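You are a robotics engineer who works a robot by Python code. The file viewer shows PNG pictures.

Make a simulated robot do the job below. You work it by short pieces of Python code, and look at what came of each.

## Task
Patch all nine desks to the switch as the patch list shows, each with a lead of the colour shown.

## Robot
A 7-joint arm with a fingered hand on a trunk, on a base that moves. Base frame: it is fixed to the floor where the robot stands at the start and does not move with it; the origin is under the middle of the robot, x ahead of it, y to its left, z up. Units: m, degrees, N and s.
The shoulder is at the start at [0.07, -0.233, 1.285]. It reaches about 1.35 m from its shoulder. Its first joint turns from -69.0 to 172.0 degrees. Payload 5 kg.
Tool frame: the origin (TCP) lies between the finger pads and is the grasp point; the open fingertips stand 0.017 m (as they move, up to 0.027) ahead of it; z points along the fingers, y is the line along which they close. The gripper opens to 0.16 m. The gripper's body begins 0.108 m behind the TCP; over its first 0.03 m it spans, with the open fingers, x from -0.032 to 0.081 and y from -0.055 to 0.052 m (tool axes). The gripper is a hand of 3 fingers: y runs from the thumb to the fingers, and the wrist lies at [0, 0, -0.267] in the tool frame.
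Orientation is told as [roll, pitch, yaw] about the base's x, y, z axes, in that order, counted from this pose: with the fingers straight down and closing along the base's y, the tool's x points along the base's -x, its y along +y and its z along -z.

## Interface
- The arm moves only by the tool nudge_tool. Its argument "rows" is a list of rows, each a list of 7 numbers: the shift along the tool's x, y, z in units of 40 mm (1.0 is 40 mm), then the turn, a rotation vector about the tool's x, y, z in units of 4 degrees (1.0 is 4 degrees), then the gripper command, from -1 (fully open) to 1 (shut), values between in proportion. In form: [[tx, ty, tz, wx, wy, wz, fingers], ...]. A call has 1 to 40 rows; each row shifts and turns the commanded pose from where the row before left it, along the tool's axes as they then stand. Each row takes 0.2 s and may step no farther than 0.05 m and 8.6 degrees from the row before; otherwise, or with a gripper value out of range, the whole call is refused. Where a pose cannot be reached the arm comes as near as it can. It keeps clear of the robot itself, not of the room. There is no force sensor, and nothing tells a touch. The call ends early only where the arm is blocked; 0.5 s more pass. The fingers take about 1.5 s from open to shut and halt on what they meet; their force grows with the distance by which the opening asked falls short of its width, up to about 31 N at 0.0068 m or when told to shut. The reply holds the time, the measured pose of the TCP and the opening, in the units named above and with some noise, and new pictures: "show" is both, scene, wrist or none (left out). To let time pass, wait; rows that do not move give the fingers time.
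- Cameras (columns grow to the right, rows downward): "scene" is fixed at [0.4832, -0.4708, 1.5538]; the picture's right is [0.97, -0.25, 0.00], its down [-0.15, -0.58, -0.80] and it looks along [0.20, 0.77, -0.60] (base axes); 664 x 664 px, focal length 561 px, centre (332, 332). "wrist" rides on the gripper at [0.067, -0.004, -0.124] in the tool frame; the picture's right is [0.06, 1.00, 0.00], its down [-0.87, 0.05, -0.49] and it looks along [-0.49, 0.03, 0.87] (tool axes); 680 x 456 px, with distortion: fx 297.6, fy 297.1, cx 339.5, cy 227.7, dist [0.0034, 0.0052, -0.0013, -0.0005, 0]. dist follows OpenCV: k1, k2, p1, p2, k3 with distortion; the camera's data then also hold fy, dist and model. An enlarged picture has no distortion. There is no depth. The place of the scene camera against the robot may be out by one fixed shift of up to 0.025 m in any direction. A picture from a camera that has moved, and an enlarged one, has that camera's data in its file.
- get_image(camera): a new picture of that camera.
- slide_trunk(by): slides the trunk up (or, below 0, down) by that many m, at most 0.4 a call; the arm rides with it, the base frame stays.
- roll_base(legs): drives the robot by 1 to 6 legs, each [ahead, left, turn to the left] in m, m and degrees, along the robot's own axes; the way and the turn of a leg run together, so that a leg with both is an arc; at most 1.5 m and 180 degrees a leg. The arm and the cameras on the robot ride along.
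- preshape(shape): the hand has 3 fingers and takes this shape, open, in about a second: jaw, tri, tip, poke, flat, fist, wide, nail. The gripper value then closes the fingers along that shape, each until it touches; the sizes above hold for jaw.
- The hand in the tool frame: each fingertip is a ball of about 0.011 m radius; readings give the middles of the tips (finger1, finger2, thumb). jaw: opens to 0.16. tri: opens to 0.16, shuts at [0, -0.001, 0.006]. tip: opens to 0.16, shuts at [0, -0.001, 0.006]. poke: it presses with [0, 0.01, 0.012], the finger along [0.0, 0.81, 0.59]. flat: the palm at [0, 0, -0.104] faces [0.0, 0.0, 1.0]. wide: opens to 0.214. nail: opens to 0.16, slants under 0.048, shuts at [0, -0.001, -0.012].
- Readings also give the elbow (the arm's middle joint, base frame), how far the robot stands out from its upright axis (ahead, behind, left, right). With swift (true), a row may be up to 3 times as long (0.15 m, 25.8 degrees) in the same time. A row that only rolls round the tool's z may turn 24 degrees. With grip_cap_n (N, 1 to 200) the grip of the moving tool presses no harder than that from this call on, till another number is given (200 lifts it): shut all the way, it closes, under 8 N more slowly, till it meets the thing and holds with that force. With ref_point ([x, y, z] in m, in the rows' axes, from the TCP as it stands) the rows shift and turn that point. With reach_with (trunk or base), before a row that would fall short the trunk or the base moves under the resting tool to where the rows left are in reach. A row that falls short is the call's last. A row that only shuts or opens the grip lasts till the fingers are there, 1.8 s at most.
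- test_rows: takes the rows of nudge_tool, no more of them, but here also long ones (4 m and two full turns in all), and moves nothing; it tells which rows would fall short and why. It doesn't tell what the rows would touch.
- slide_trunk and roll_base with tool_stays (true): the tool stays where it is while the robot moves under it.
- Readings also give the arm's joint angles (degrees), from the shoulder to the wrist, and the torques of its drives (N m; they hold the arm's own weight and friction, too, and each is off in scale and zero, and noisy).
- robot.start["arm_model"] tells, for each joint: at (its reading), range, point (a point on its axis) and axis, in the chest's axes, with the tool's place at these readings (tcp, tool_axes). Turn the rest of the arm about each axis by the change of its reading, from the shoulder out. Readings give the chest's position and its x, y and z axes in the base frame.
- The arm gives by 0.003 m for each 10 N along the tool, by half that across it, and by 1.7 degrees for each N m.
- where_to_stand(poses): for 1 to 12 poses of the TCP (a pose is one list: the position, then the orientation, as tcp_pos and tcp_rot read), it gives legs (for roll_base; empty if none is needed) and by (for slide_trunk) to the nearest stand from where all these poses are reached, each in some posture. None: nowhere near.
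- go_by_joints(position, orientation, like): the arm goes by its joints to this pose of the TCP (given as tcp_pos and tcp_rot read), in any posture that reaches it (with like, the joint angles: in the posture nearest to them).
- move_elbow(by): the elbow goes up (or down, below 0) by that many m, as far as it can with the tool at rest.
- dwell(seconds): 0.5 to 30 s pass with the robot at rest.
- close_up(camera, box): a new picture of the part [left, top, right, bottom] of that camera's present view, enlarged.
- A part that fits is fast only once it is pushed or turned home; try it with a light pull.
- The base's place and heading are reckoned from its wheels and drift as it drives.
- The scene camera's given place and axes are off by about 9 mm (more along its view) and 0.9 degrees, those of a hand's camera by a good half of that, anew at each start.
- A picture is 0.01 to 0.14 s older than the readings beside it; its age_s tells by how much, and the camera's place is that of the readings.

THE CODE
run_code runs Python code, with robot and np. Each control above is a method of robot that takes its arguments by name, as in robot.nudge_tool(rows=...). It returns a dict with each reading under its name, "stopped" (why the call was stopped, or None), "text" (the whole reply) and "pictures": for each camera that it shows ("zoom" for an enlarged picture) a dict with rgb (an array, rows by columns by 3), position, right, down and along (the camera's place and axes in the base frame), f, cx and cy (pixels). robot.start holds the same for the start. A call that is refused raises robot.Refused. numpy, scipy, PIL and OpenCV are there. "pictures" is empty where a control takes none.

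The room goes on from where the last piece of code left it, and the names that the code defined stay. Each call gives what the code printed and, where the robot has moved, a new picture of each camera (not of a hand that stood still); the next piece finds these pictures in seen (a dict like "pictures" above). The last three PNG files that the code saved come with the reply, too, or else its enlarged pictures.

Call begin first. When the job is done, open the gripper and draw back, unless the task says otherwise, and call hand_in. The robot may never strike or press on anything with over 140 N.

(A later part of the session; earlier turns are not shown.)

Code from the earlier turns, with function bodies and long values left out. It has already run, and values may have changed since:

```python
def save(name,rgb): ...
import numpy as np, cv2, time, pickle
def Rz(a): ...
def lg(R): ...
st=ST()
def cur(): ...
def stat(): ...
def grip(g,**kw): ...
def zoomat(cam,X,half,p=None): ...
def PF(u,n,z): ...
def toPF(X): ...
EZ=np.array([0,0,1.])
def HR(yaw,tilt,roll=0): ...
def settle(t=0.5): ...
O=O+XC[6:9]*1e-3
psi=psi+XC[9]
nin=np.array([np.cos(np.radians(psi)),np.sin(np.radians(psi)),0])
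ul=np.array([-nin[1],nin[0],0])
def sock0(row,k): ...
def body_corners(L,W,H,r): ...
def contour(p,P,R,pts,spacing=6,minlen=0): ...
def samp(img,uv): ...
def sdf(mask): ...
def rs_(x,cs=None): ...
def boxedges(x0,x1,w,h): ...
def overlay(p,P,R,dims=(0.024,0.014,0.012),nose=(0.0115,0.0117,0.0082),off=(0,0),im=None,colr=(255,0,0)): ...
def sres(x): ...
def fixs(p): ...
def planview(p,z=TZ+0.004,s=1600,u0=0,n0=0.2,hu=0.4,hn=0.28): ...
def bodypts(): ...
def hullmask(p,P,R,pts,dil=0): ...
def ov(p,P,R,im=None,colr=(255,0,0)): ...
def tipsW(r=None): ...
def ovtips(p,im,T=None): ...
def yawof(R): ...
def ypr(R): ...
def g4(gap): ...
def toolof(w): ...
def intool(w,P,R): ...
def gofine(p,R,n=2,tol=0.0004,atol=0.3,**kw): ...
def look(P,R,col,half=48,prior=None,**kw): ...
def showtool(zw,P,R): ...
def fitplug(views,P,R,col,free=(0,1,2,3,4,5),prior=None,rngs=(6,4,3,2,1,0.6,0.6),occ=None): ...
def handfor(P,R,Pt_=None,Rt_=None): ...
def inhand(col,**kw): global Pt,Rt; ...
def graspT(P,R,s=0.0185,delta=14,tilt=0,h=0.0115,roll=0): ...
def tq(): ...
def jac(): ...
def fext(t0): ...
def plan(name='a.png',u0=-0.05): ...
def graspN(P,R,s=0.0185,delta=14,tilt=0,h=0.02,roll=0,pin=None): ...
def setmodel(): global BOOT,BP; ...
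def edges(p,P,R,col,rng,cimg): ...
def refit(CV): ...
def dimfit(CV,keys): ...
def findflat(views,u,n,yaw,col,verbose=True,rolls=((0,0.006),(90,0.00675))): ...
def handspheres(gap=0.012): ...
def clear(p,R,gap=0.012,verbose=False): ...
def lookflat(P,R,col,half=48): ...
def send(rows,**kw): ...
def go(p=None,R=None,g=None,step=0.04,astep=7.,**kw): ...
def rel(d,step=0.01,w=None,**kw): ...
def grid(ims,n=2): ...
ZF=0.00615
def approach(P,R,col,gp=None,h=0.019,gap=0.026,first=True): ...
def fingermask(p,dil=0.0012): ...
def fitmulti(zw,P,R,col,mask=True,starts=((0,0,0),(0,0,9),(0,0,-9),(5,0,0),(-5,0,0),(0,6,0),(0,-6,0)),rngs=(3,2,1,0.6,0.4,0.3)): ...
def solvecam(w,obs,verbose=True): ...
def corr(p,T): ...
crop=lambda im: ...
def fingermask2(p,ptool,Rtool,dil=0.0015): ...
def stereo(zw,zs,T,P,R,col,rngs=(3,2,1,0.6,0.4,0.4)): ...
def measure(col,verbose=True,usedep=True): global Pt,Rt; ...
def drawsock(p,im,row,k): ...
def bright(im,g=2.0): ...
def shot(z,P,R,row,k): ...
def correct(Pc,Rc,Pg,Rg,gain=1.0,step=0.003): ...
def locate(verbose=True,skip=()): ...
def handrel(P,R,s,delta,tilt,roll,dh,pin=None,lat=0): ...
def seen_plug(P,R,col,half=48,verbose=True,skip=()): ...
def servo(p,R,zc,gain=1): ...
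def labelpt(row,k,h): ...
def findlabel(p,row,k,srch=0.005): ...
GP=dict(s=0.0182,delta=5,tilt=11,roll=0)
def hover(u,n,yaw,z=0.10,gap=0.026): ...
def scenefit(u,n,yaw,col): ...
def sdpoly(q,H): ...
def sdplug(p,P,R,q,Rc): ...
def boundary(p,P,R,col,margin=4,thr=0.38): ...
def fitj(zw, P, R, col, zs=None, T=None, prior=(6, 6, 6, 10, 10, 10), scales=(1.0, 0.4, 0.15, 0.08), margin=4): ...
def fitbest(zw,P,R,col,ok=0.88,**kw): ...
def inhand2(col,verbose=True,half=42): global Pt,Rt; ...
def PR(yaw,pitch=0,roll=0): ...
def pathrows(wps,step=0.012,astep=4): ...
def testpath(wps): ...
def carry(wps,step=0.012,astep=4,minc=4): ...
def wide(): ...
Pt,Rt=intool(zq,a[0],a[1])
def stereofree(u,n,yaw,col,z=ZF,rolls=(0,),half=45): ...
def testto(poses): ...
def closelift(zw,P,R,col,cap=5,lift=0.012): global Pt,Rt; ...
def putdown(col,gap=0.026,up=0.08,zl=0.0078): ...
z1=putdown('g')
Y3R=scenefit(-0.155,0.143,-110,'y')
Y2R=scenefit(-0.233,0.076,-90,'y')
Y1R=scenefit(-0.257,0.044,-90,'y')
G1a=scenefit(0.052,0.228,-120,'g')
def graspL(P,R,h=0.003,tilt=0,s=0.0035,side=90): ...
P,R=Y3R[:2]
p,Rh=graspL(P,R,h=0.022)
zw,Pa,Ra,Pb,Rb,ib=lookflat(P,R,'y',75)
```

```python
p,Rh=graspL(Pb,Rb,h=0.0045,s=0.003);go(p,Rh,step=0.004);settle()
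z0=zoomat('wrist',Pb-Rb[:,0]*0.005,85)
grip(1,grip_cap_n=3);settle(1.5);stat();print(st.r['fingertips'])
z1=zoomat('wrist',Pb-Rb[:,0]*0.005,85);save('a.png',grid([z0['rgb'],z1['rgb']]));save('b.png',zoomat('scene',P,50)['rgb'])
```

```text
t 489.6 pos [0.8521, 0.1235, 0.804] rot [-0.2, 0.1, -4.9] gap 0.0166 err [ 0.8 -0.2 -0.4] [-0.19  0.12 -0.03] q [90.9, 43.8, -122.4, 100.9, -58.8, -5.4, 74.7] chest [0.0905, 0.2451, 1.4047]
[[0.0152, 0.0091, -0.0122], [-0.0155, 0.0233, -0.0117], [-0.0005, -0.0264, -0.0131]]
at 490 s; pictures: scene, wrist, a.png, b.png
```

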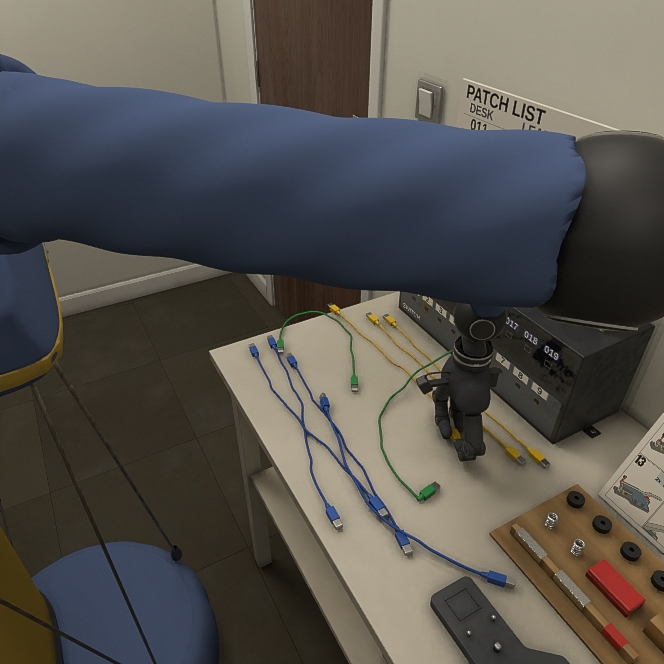

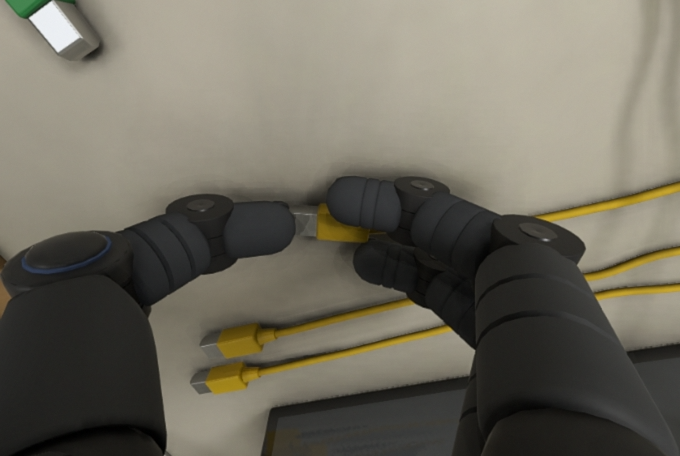

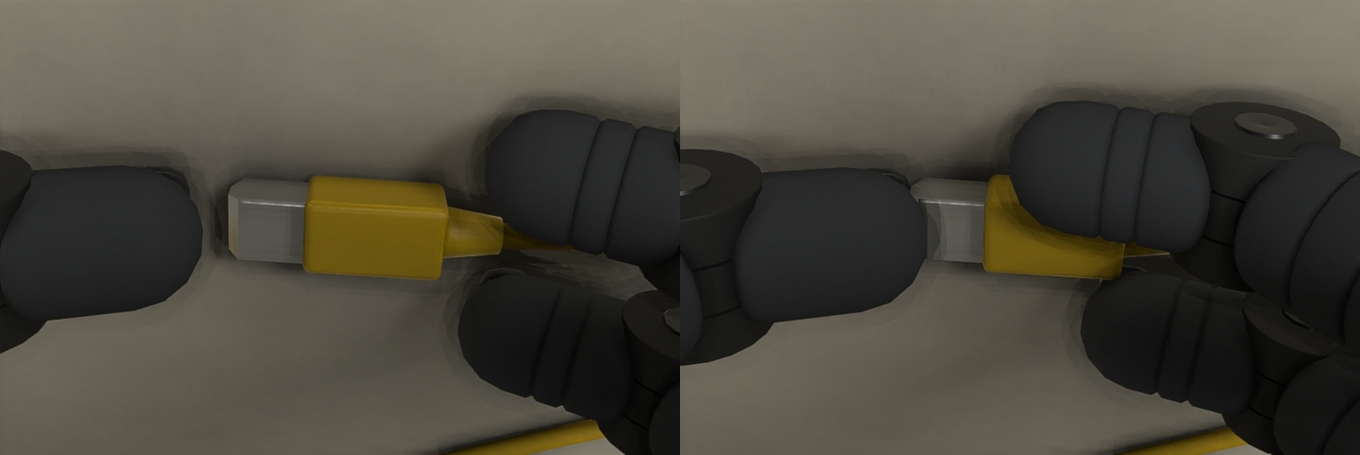

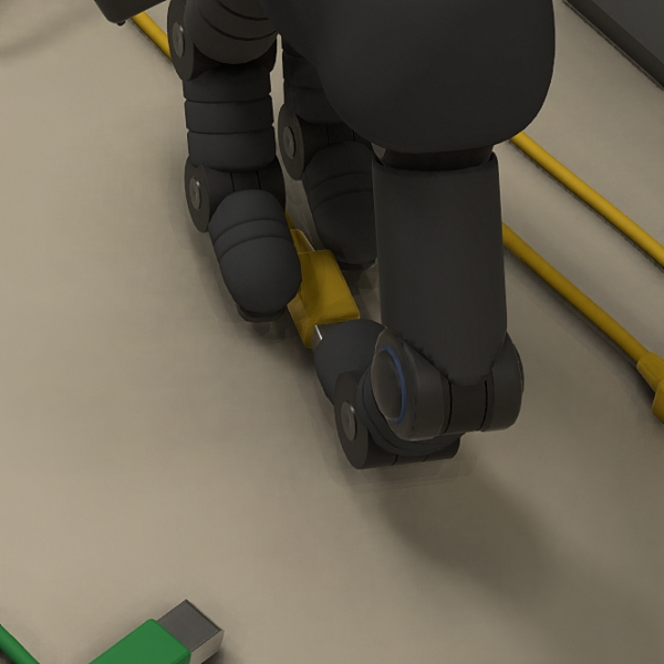

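```python
rel(0.004*ul-0.025*nin+EZ*0.001,step=0.004);settle();z0=zoomat('wrist',cur()[0]+EZ*0.004,85);print(st.r['fingertips'])
rel(0.012*ul-0.045*nin,step=0.005);settle();z1=zoomat('wrist',cur()[0]+EZ*0.004,85);print(st.r['fingertips'])
save('a.png',grid([z0['rgb'],z1['rgb']]));stat()
```

```text
[[0.0151, 0.0069, -0.0128], [-0.0153, 0.0191, -0.0121], [-0.0003, -0.0237, -0.0127]]
[[0.0156, 0.0022, -0.0128], [-0.0154, 0.013, -0.0134], [0.0002, -0.0166, -0.0129]]
t 495.1 pos [0.7805, 0.1221, 0.8038] rot [-0.1, 0.1, -4.9] gap 0.0024 err [ 1.   1.1 -1.6] [-0.09  0.11 -0.03] q [89.5, 46.5, -122.2, 109.8, -59.3, -11.1, 79.7] chest [0.09, 0.2462, 1.413]
at 495 s; pictures: scene, wrist, a.png
```

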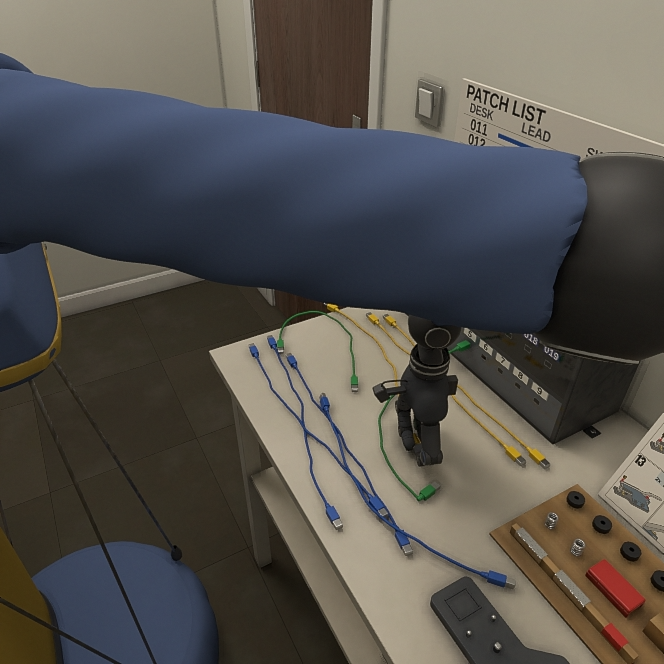

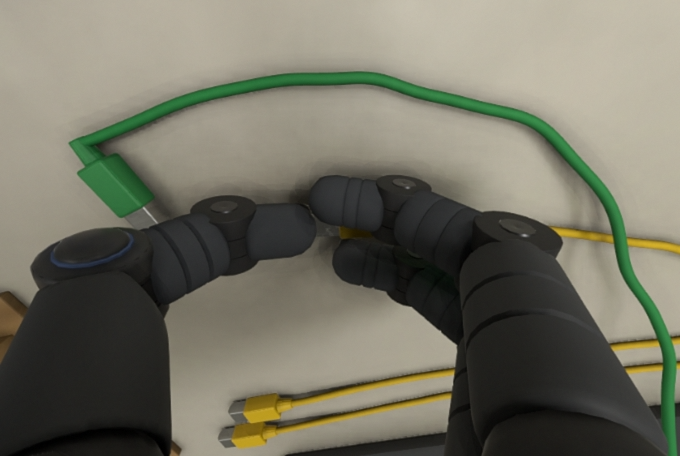

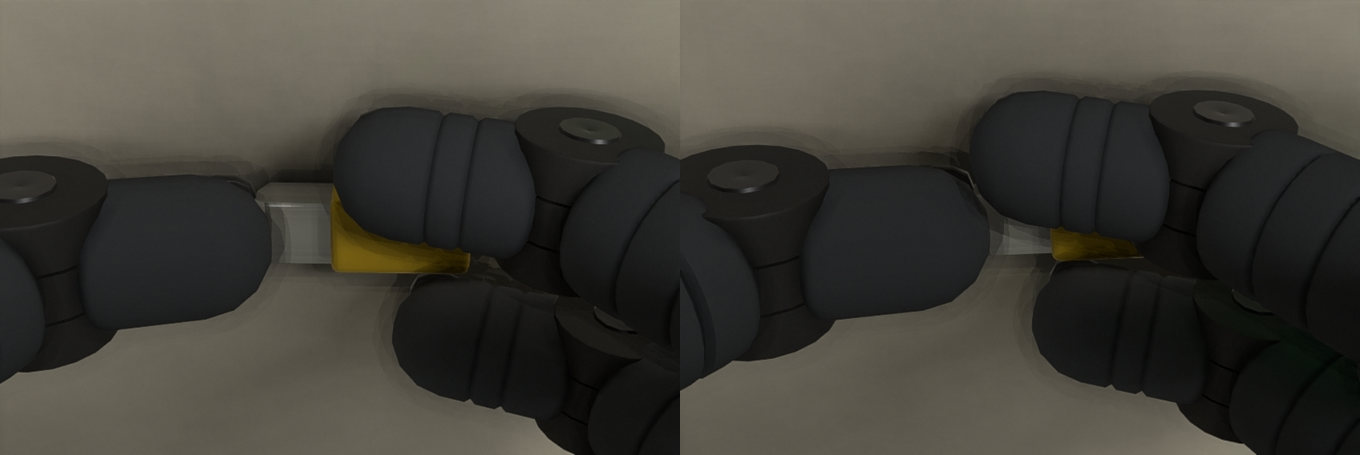

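```python
grip(g4(0.022));rel([0,0,0.012],step=0.003);settle();z0=zoomat('wrist',cur()[0]-EZ*0.008,100)
rel([0,0,0.05],step=0.015)
P,R=Y2R[:2];p,Rh=graspL(P,R,h=0.06);print(clear(*graspL(P,R),0.044));go(p,Rh,g=g4(0.044));settle()
p,Rh=graspL(P,R,h=0.022);go(p,Rh,step=0.012);settle();stat()
zw,Pa,Ra,Pb,Rb,ib=lookflat(P,R,'y',75);save('a.png',grid([z0['rgb'],ov(zw,Pb,Rb)]));plan('b.png',0)
```

```text
{'table': (2.6, 15), 'panel': (22.8, 60), 'list': (69.5, 61), 'plugs': (136.8, 26)}
t 504.0 pos [0.9326, 0.0643, 0.8215] rot [0.0, -0.1, 14.8] gap 0.0466 err [-1.8  2.1 -0.4] [ 0.03 -0.1   0.15] q [92.3, 45.1, -123.8, 90.7, -57.8, 0.8, 44.9] chest [0.0894, 0.2454, 1.4165]
flat [-234.4   76.9    6.1] -89.8 {'n': [127], 'inl': 75, 'med': 0.067} | freez [-234.3   78.     8.6] {'n': [126], 'inl': 125, 'med': 0.023}
at 504 s; pictures: scene, wrist, a.png, b.png
```

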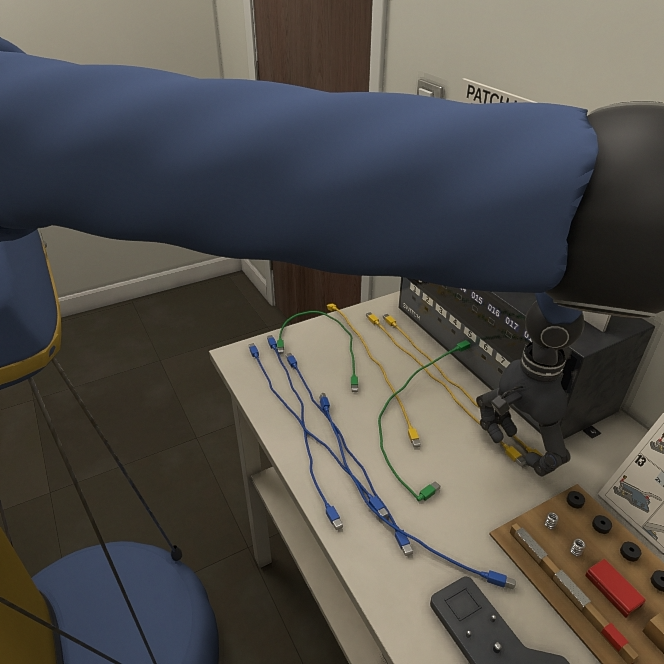

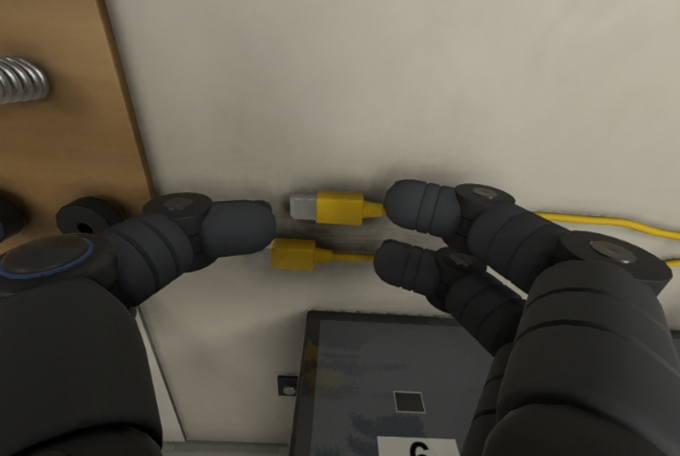

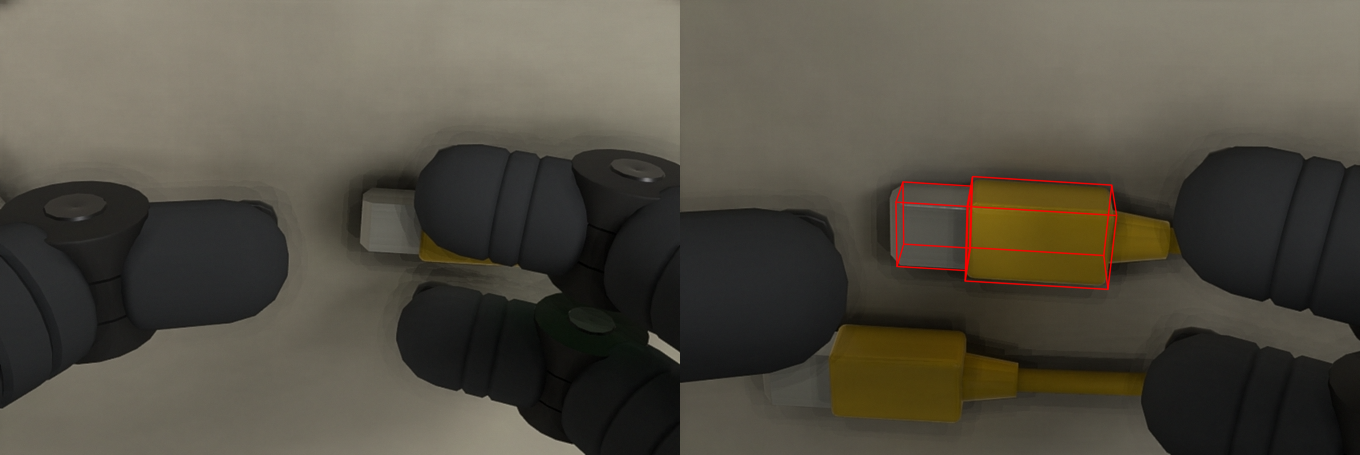

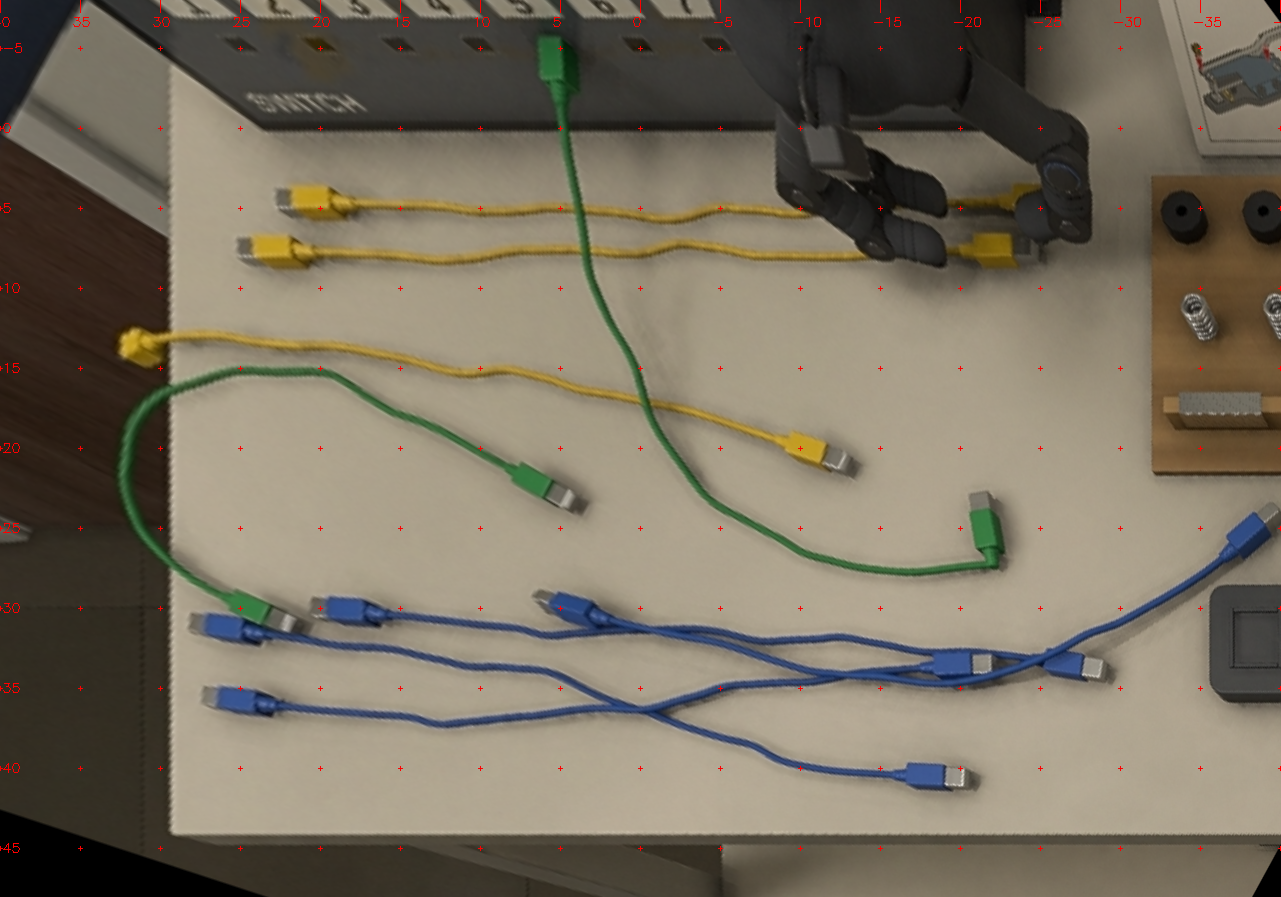

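```python
dz=max(0,toPF(Pb)[2]-ZF)
p,Rh=graspL(Pb,Rb,h=0.002+dz,s=0.001);go(p,Rh,g=g4(0.038),step=0.004);settle()
z0=zoomat('wrist',cur()[0]+EZ*0.004,100)
rel(0.001*ul-0.025*nin,step=0.004);settle();z1=zoomat('wrist',cur()[0]+EZ*0.004,100)
save('a.png',grid([z0['rgb'],z1['rgb']]));stat()
```

```text
t 508.7 pos [0.9118, 0.0535, 0.8044] rot [0.0, 0.0, 15.3] gap 0.0388 err [ 1.7 -2.1  0. ] [ 0.    0.   -0.03] q [90.1, 46.6, -123.5, 92.2, -56.6, -1.5, 44.3] chest [0.0895, 0.2447, 1.4252]
at 509 s; pictures: scene, wrist, a.png
```

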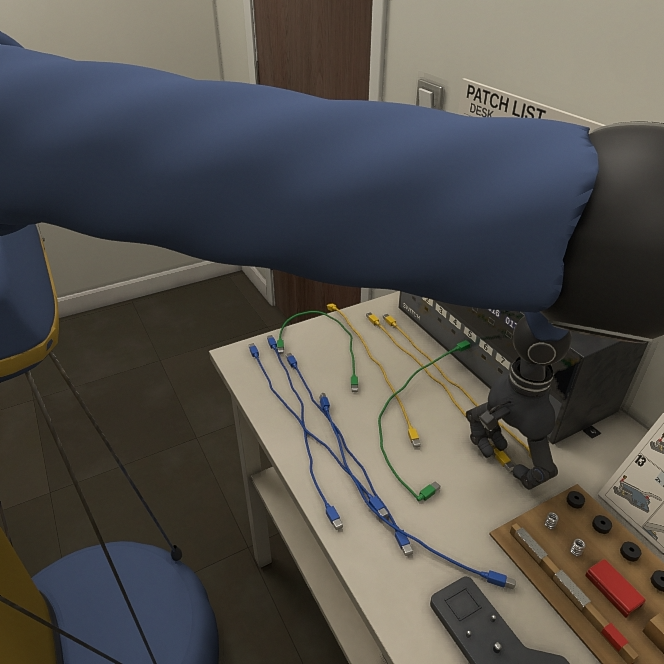

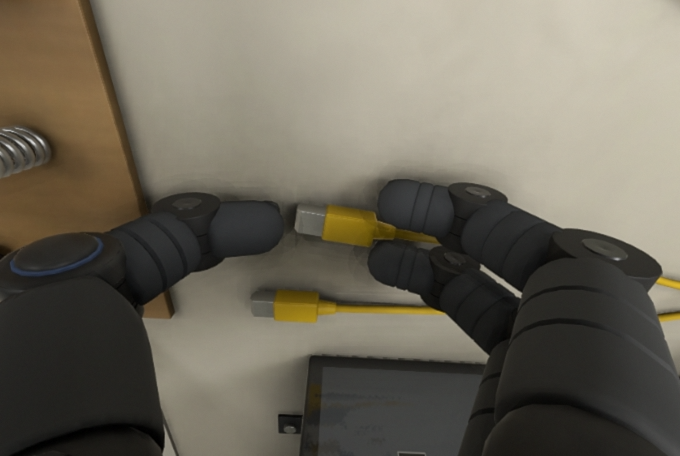

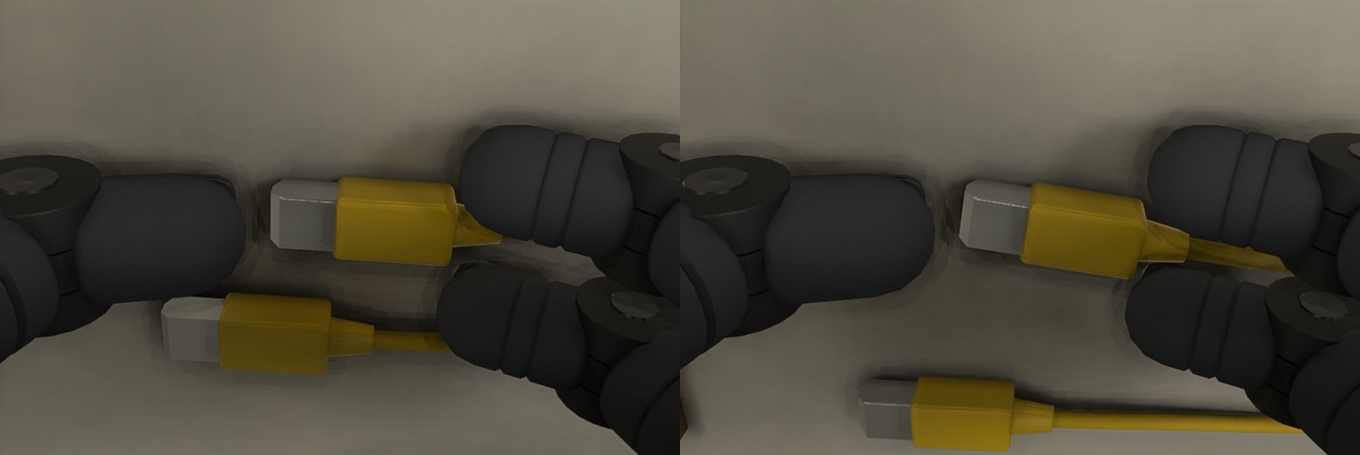

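```python
rel(0.003*ul-0.025*nin,step=0.004);settle();rel(0.001*nin+EZ*0.02,step=0.004);settle()
zw,Pa,Ra,Pb,Rb,ib=lookflat(PF(-0.230,0.128,ZF),Rz(psi-100),'y',75)
rel([0,0,0.04],step=0.02)
q=toPF(Pa);yw=yawof(Ra);p,Rh=graspN(Pa,Ra,h=0.07,**GP);print(testto([(p,Rh),graspN(Pa,Ra,h=0.019,**GP)]),clear(*graspN(Pa,Ra,h=0.019,**GP),0.026));save('a.png',ov(zw,Pb,Rb))
```

```text
flat [-229.7  128.5    6.1] -100.1 {'n': [107], 'inl': 84, 'med': 0.089} | freez [-229.6  129.5    8.1] {'n': [105], 'inl': 91, 'med': 0.039}
every row is in reach {'table': (1.6, 16), 'panel': (35.0, 9), 'list': (114.3, 56), 'plugs': (133.6, 62)}
at 514 s; pictures: scene, wrist, a.png
```

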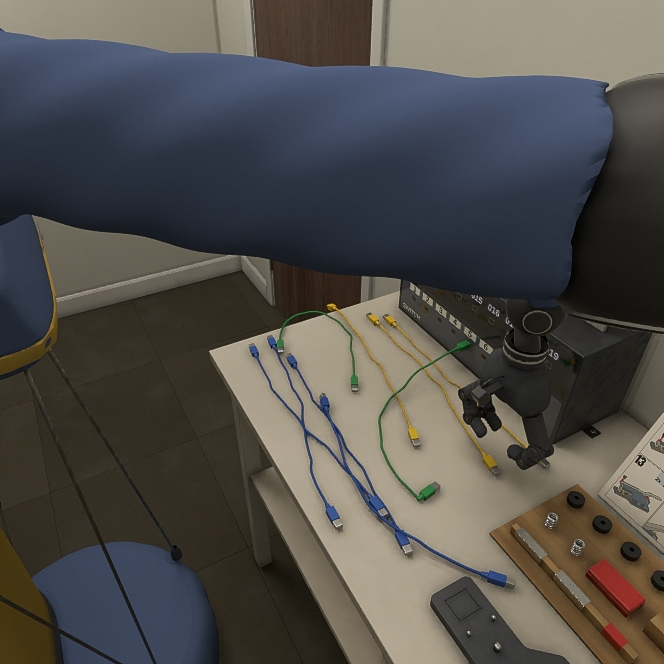

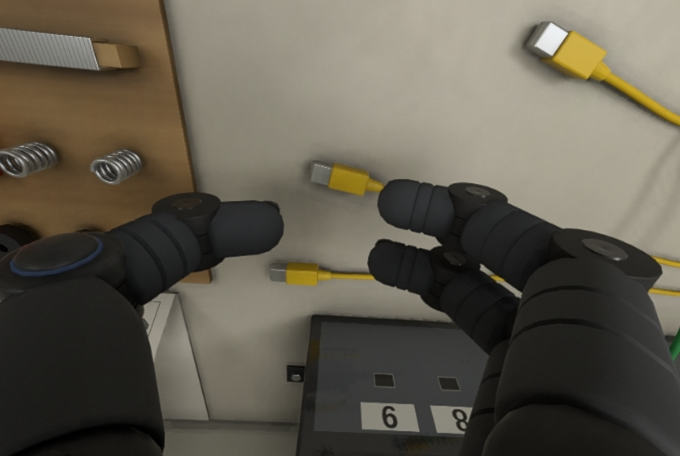

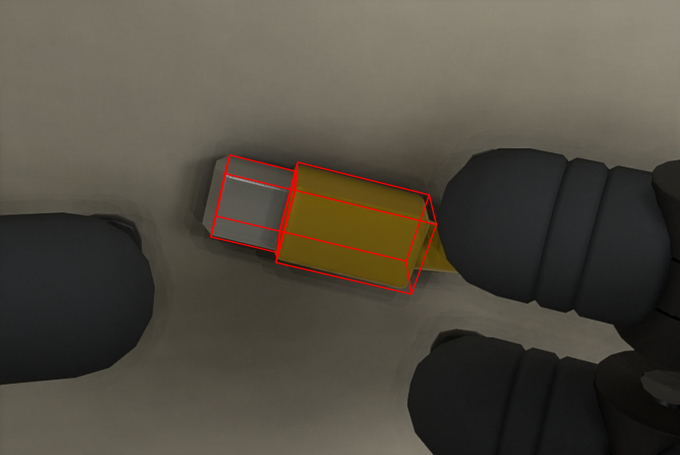

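```python
p,Rh=graspN(Pa,Ra,h=0.07,**GP);go(p,Rh,g=g4(0.026));settle();stat()
zw,P,R=approach(Pa,Ra,'y');ims,inf=closelift(zw,P,R,'y',cap=6);save('a.png',grid(ims));stat()
```

```text
t 518.2 pos [0.8828, 0.0753, 0.8568] rot [-1.2, -11.1, -79.7] gap 0.0259 err [0.7 0.8 0.6] [-0.18  0.2   0.18] q [90.1, 43.3, -115.5, 97.9, -75.0, -8.6, 149.0] chest [0.0896, 0.2456, 1.4144]
flat [-230.7  127.8    6.1] -101.3 {'n': [114], 'inl': 79, 'med': 0.104} | freez [-228.6  127.4    8.5] {'n': [114], 'inl': 110, 'med': 0.029}
flat [-230.   126.3    6.1] -100.9 {'n': [112], 'inl': 74, 'med': 0.084} | freez [-228.1  125.9    8. ] {'n': [111], 'inl': 107, 'med': 0.032}
flat [-231.9  126.7    6.1] -100.8 {'n': [108], 'inl': 64, 'med': 0.053} | freez [-228.6  126.     9.2] {'n': [108], 'inl': 104, 'med': 0.032}
 off (along,lat,up) [ 3.1 -0.6 -0.9]
flat [-231.3  127.3    6.1] -100.9 {'n': [108], 'inl': 67, 'med': 0.075} | freez [-229.2  126.9    8.1] {'n': [108], 'inl': 103, 'med': 0.029}
 off (along,lat,up) [0.  0.8 0.9]
inhand [-21.5  -0.4   1.4] [ 0.4 15.7  1.8] {'inl': 87, 'n': [93, 0], 'med': 0.026, 'frac': 0.97, 'cost': 0.88} [[0.0149, 0.0067, -0.0111], [-0.0149, 0.0129, -0.0102], [0.0001, -0.0158, -0.0133]]
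inhand [-22.5  -0.5   3.3] [ 0.  16.6 -0. ] {'inl': 91, 'n': [93, 0], 'med': 0.016, 'frac': 0.99, 'cost': 0.68} [[0.0149, 0.0067, -0.0111], [-0.0149, 0.0129, -0.0102], [0.0001, -0.0158, -0.0133]]
t 527.9 pos [0.8831, 0.0722, 0.8168] rot [-1.1, -11.1, -80.8] gap 0.0017 err [-1.  -1.1 -0.9] [-0.16  0.1  -0.31] q [85.2, 42.3, -115.2, 94.0, -71.9, -11.0, 147.7] chest [0.0916, 0.2468, 1.4308]
at 528 s; pictures: scene, wrist, a.png
```

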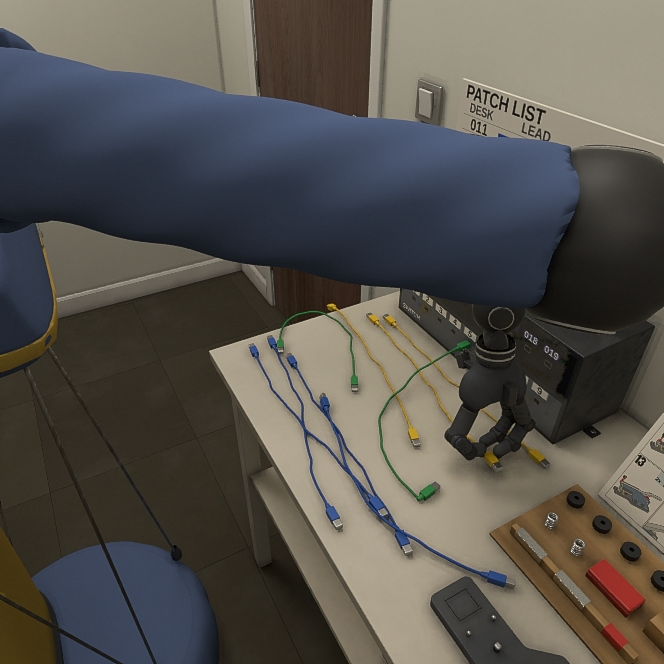

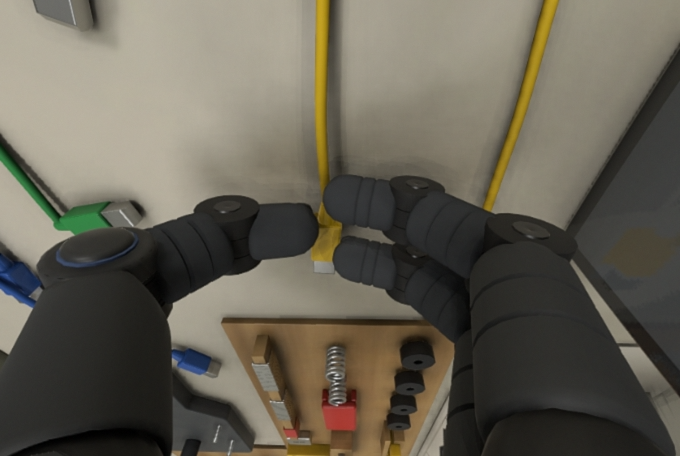

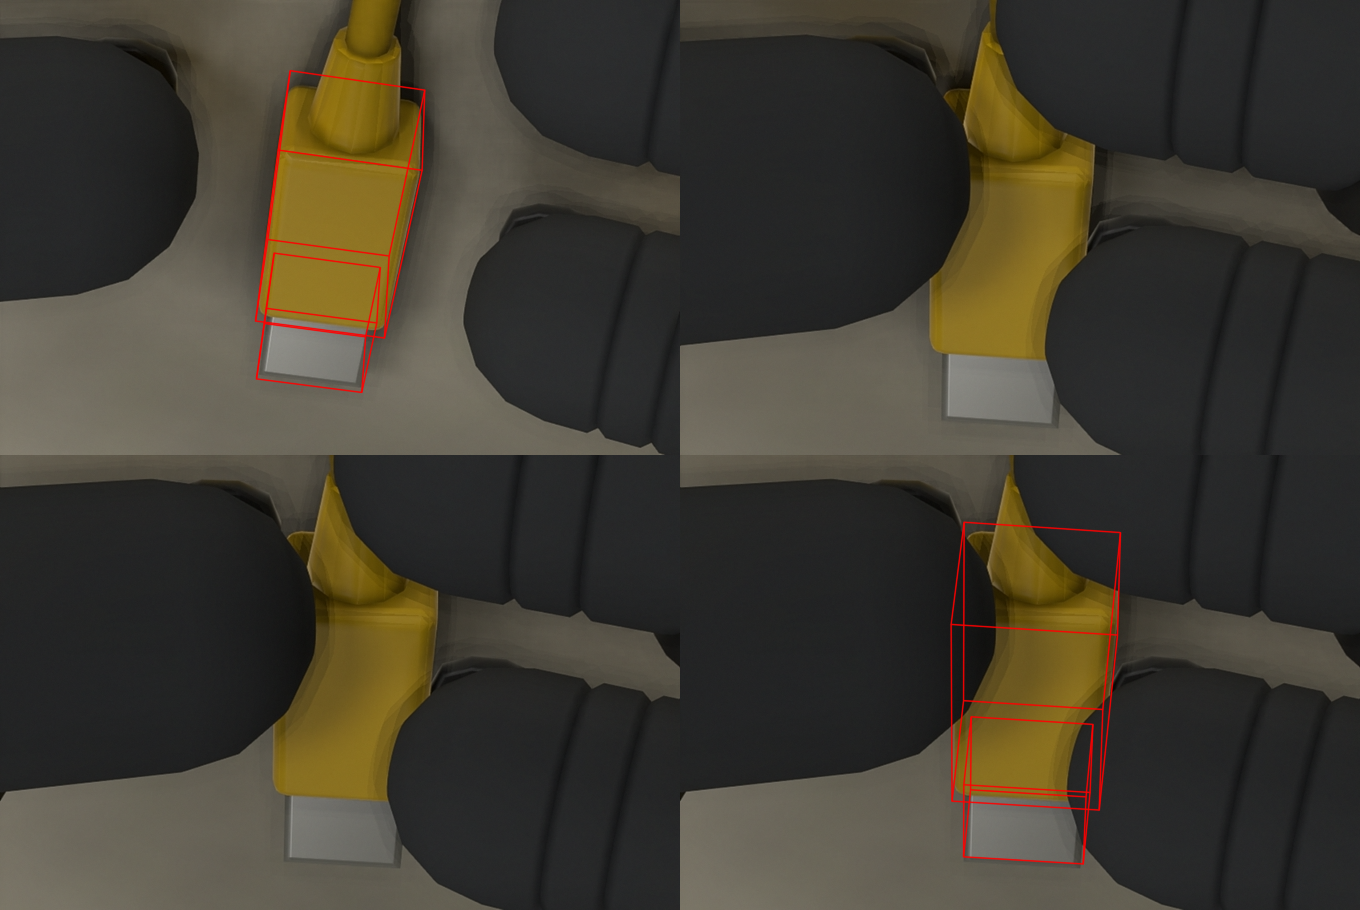

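```python
def measure(col,verbose=True,skip=()):
    global Pt,Rt
    zw,P,Rr,inf=inhand2(col,verbose=False)
    T=locate(verbose=False,skip=skip);Pc,Rc=T[0]@P+T[1],T[0]@Rr
    if verbose: print('tool',*showtool(zw,P,Rr),'| PF',(toPF(Pc)*1e3).round(1),ypr(Rc).round(1),'frac',inf['frac'],'ns',T[2])
    return corr(zw,T),Pc,Rc,inf
wps=[(-0.215,0.125,0.03,-65,0,0),(-0.185,0.105,0.045,-30,0,0),(-0.13,0.08,0.06,-8,0,0)]
print(testpath(wps));carry(wps,step=0.01);inhand2('y');save('a.png',wide());plan('b.png',0)
```

```text
('every row is in reach', 14.2)
inhand [-23.8  -0.7   5.2] [-0.5 15.6 -0.6] {'inl': 88, 'n': [93, 0], 'med': 0.013, 'frac': 0.98, 'cost': 0.72} [[0.0149, 0.0067, -0.0111], [-0.0149, 0.0129, -0.0102], [0.0001, -0.0158, -0.0133]]
at 533 s; pictures: scene, wrist, a.png, b.png
```

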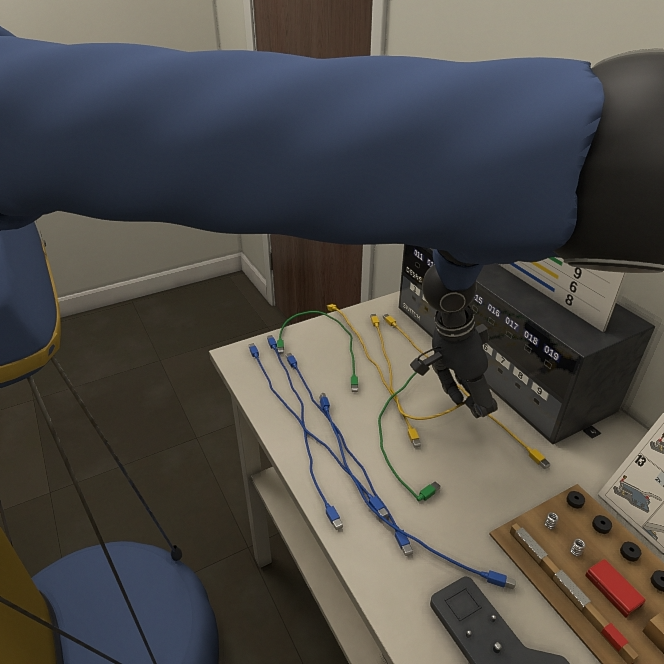

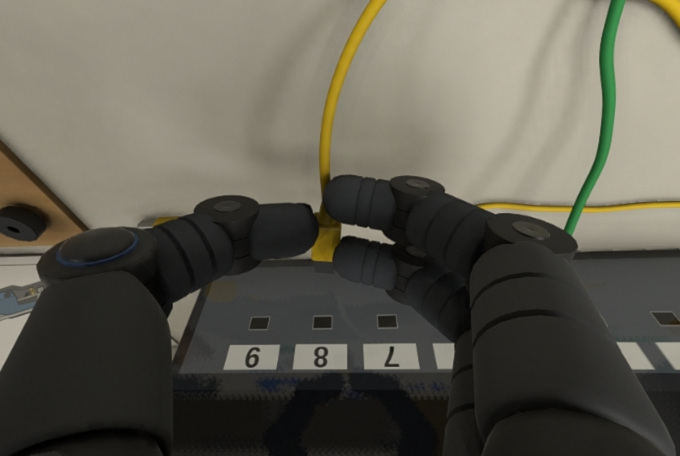

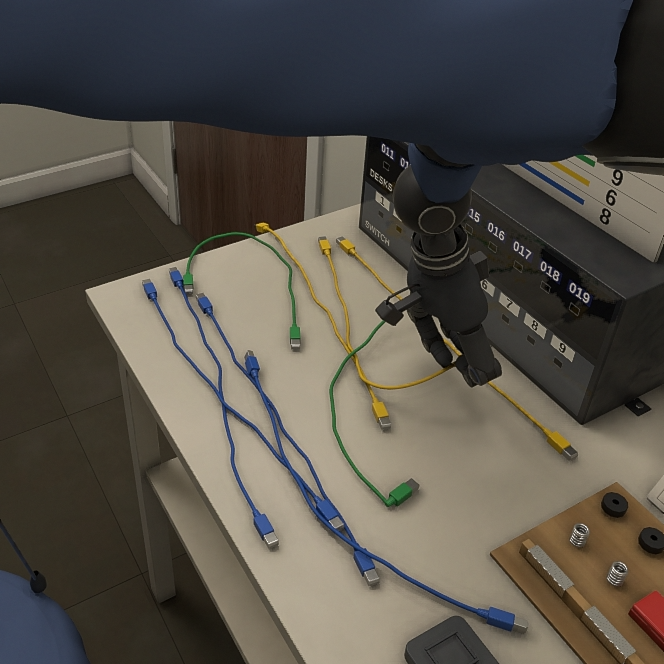

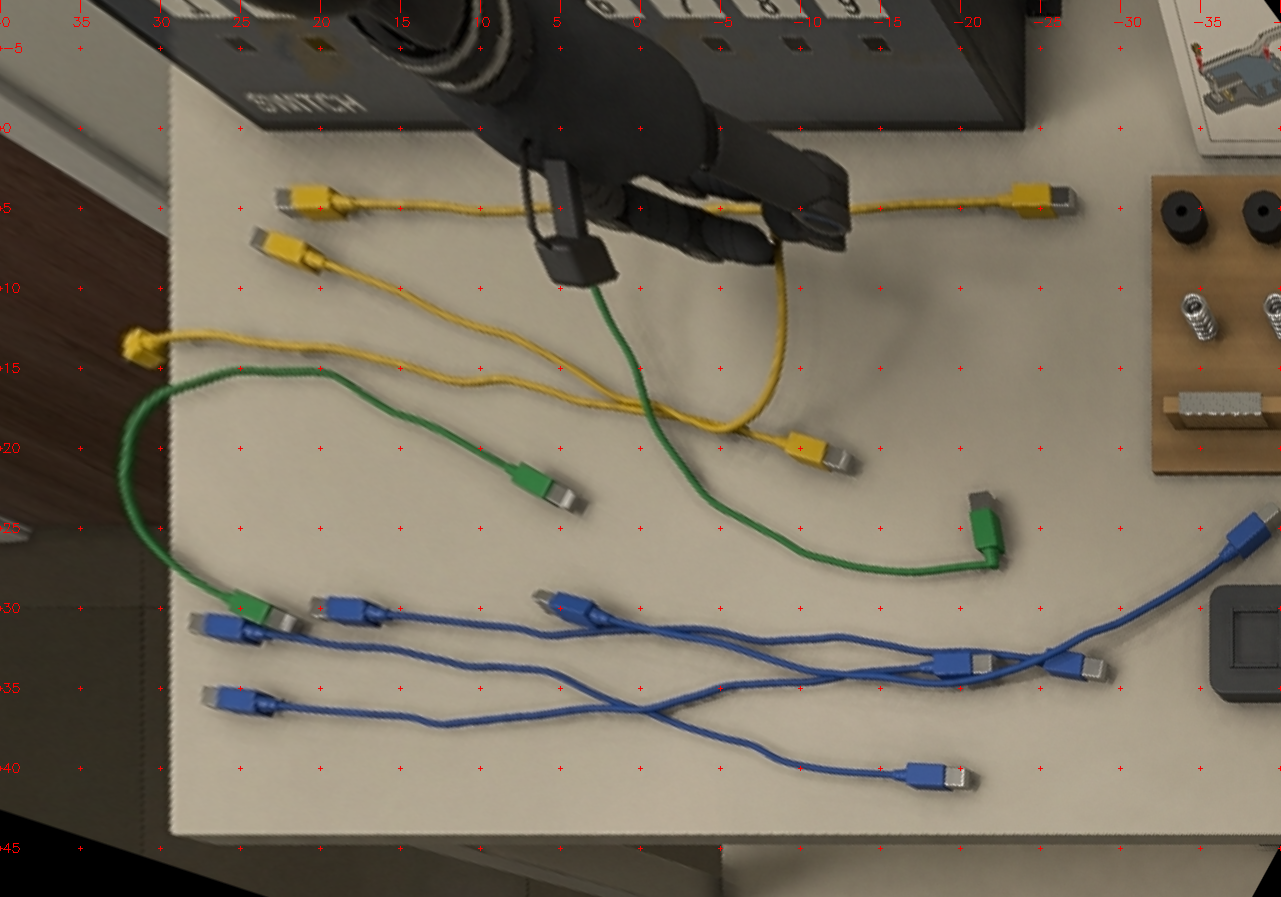

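```python
wps=[(-0.125,0.04,0.068,0,0,0),(-0.085,0.035,0.07,0,0,0)]
print(testpath(wps));carry(wps,step=0.008);inhand2('y');a=wide()
wps=[(-0.046,0.035,0.068,0,0,0)]
print(testpath(wps));carry(wps,step=0.008);z,Pc,Rc,inf=measure('y');save('a.png',grid([a,wide()]));save('b.png',shot(z,Pc,Rc,0,6))
```

```text
('every row is in reach', 37.9)
inhand [-23.3  -0.6   4.8] [-0.5 17.   0.1] {'inl': 85, 'n': [90, 0], 'med': 0.015, 'frac': 0.97, 'cost': 0.79} [[0.0149, 0.0067, -0.0111], [-0.0149, 0.0129, -0.0102], [0.0001, -0.0158, -0.0133]]
('every row is in reach', 20.7)
tool [-23.2  -0.6   4.7] [-0.5 17.4  0.3] | PF [-43.4  36.8  68.6] [0.2 0.1 0.2] frac 0.98 ns 5
at 539 s; pictures: scene, wrist, a.png, b.png
```

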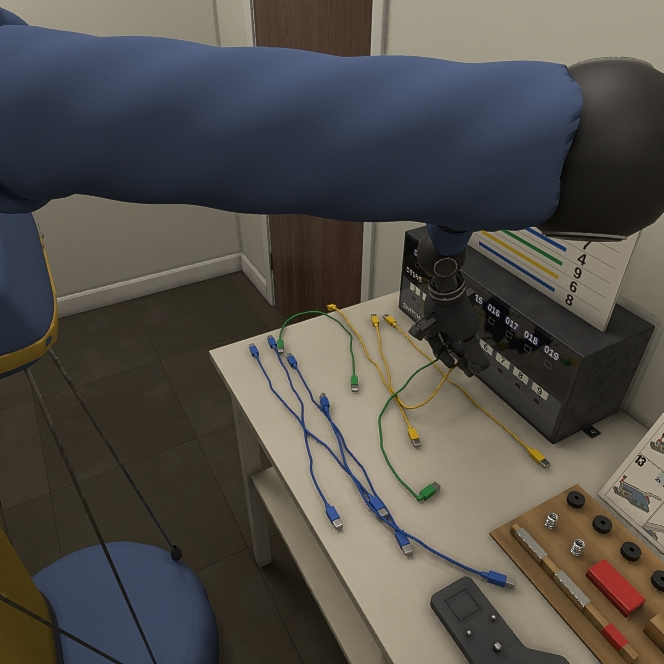

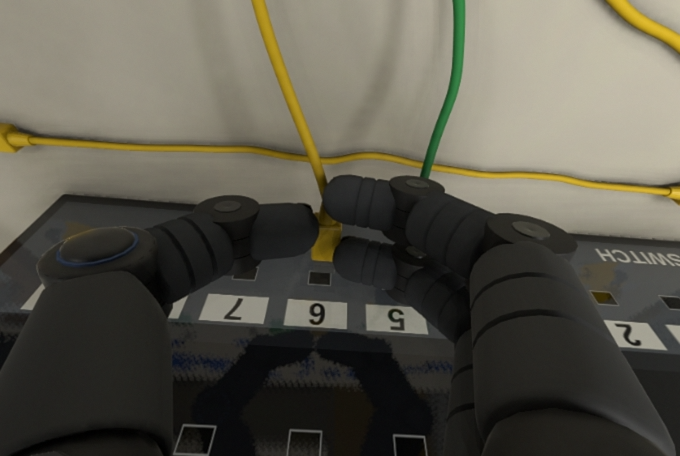

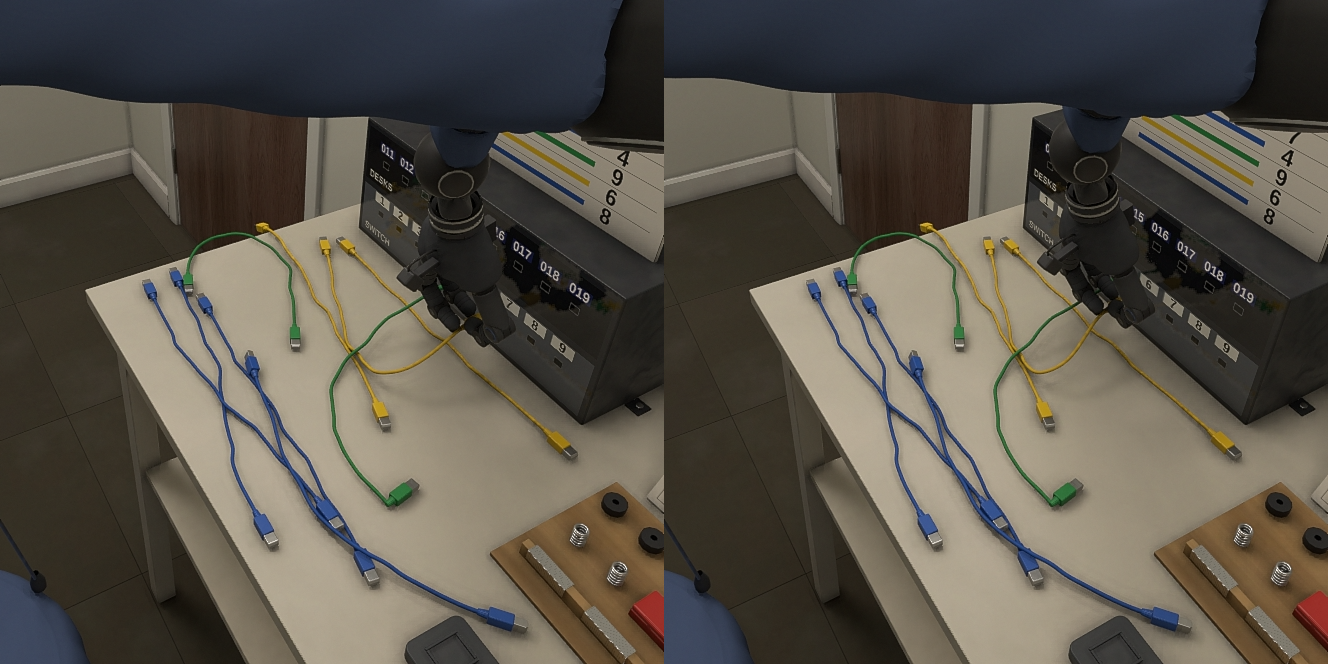

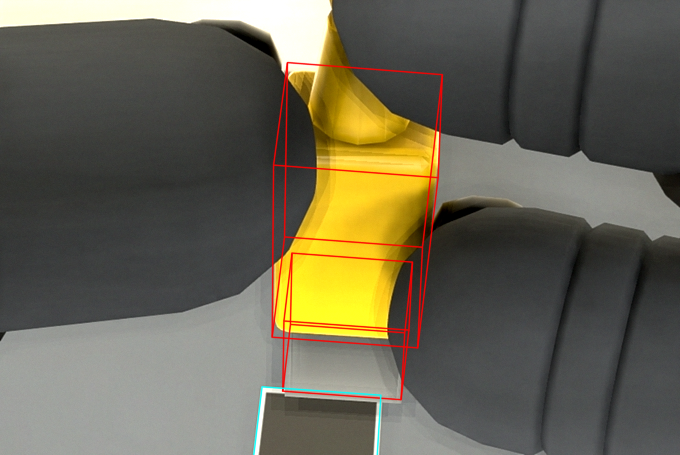

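```python
def align(row,k,col,n=0.019,it=6,tol=0.4,atol=1.2):
    Pg=sock0(row,k)-nin*n;Rg=PR(0)
    for i in range(it):
        z,Pc,Rc,inf=measure(col);assert inf['frac']>0.8,inf
        e=(toPF(Pc)-toPF(Pg))*1e3;a=np.degrees(np.linalg.norm(lg(Rg@Rc.T)))
        if abs(e[0])<tol and abs(e[2])<tol and abs(e[1])<1.5 and a<atol: break
        p,R=cur();dR=Rg@Rc.T;c=clear(Pg+dR@(p-Pc),dR@R,0.012);assert min(v[0] for v in c.values())>0,c
        correct(Pc,Rc,Pg,Rg,gain=1.0 if i<2 else 0.8)
    print('clear',clear(*toolof(z),0.012));return z,Pc,Rc
z,Pc,Rc=align(0,6,'y');save('a.png',shot(z,Pc,Rc,0,6));zs=zoomat('scene',Pc,40);save('b.png',shot(zs,Pc,Rc,0,6))
```

```text
tool [-23.2  -0.6   4.8] [-0.6 17.1  0.2] | PF [-43.4  36.8  68.5] [ 0.1 -0.1  0.1] frac 0.97 ns 5
tool [-23.5  -0.7   5. ] [-0.8 15.3 -0.2] | PF [-47.7  18.6  59.9] [-0.3 -1.6 -0.3] frac 0.96 ns 2
tool [-23.4  -0.7   4.9] [-0.8 15.6 -0.2] | PF [-45.7  19.2  60.4] [-0.3 -0.1 -0. ] frac 0.96 ns 3
tool [-23.3  -0.6   4.8] [-0.7 15.8 -0.1] | PF [-45.8  18.8  60.2] [-0.1  0.2  0.1] frac 0.95 ns 3
clear {'table': (54.1, 15), 'panel': (21.1, 17), 'list': (78.4, 60), 'plugs': (3.8, 20)}
at 543 s; pictures: scene, wrist, a.png, b.png
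```

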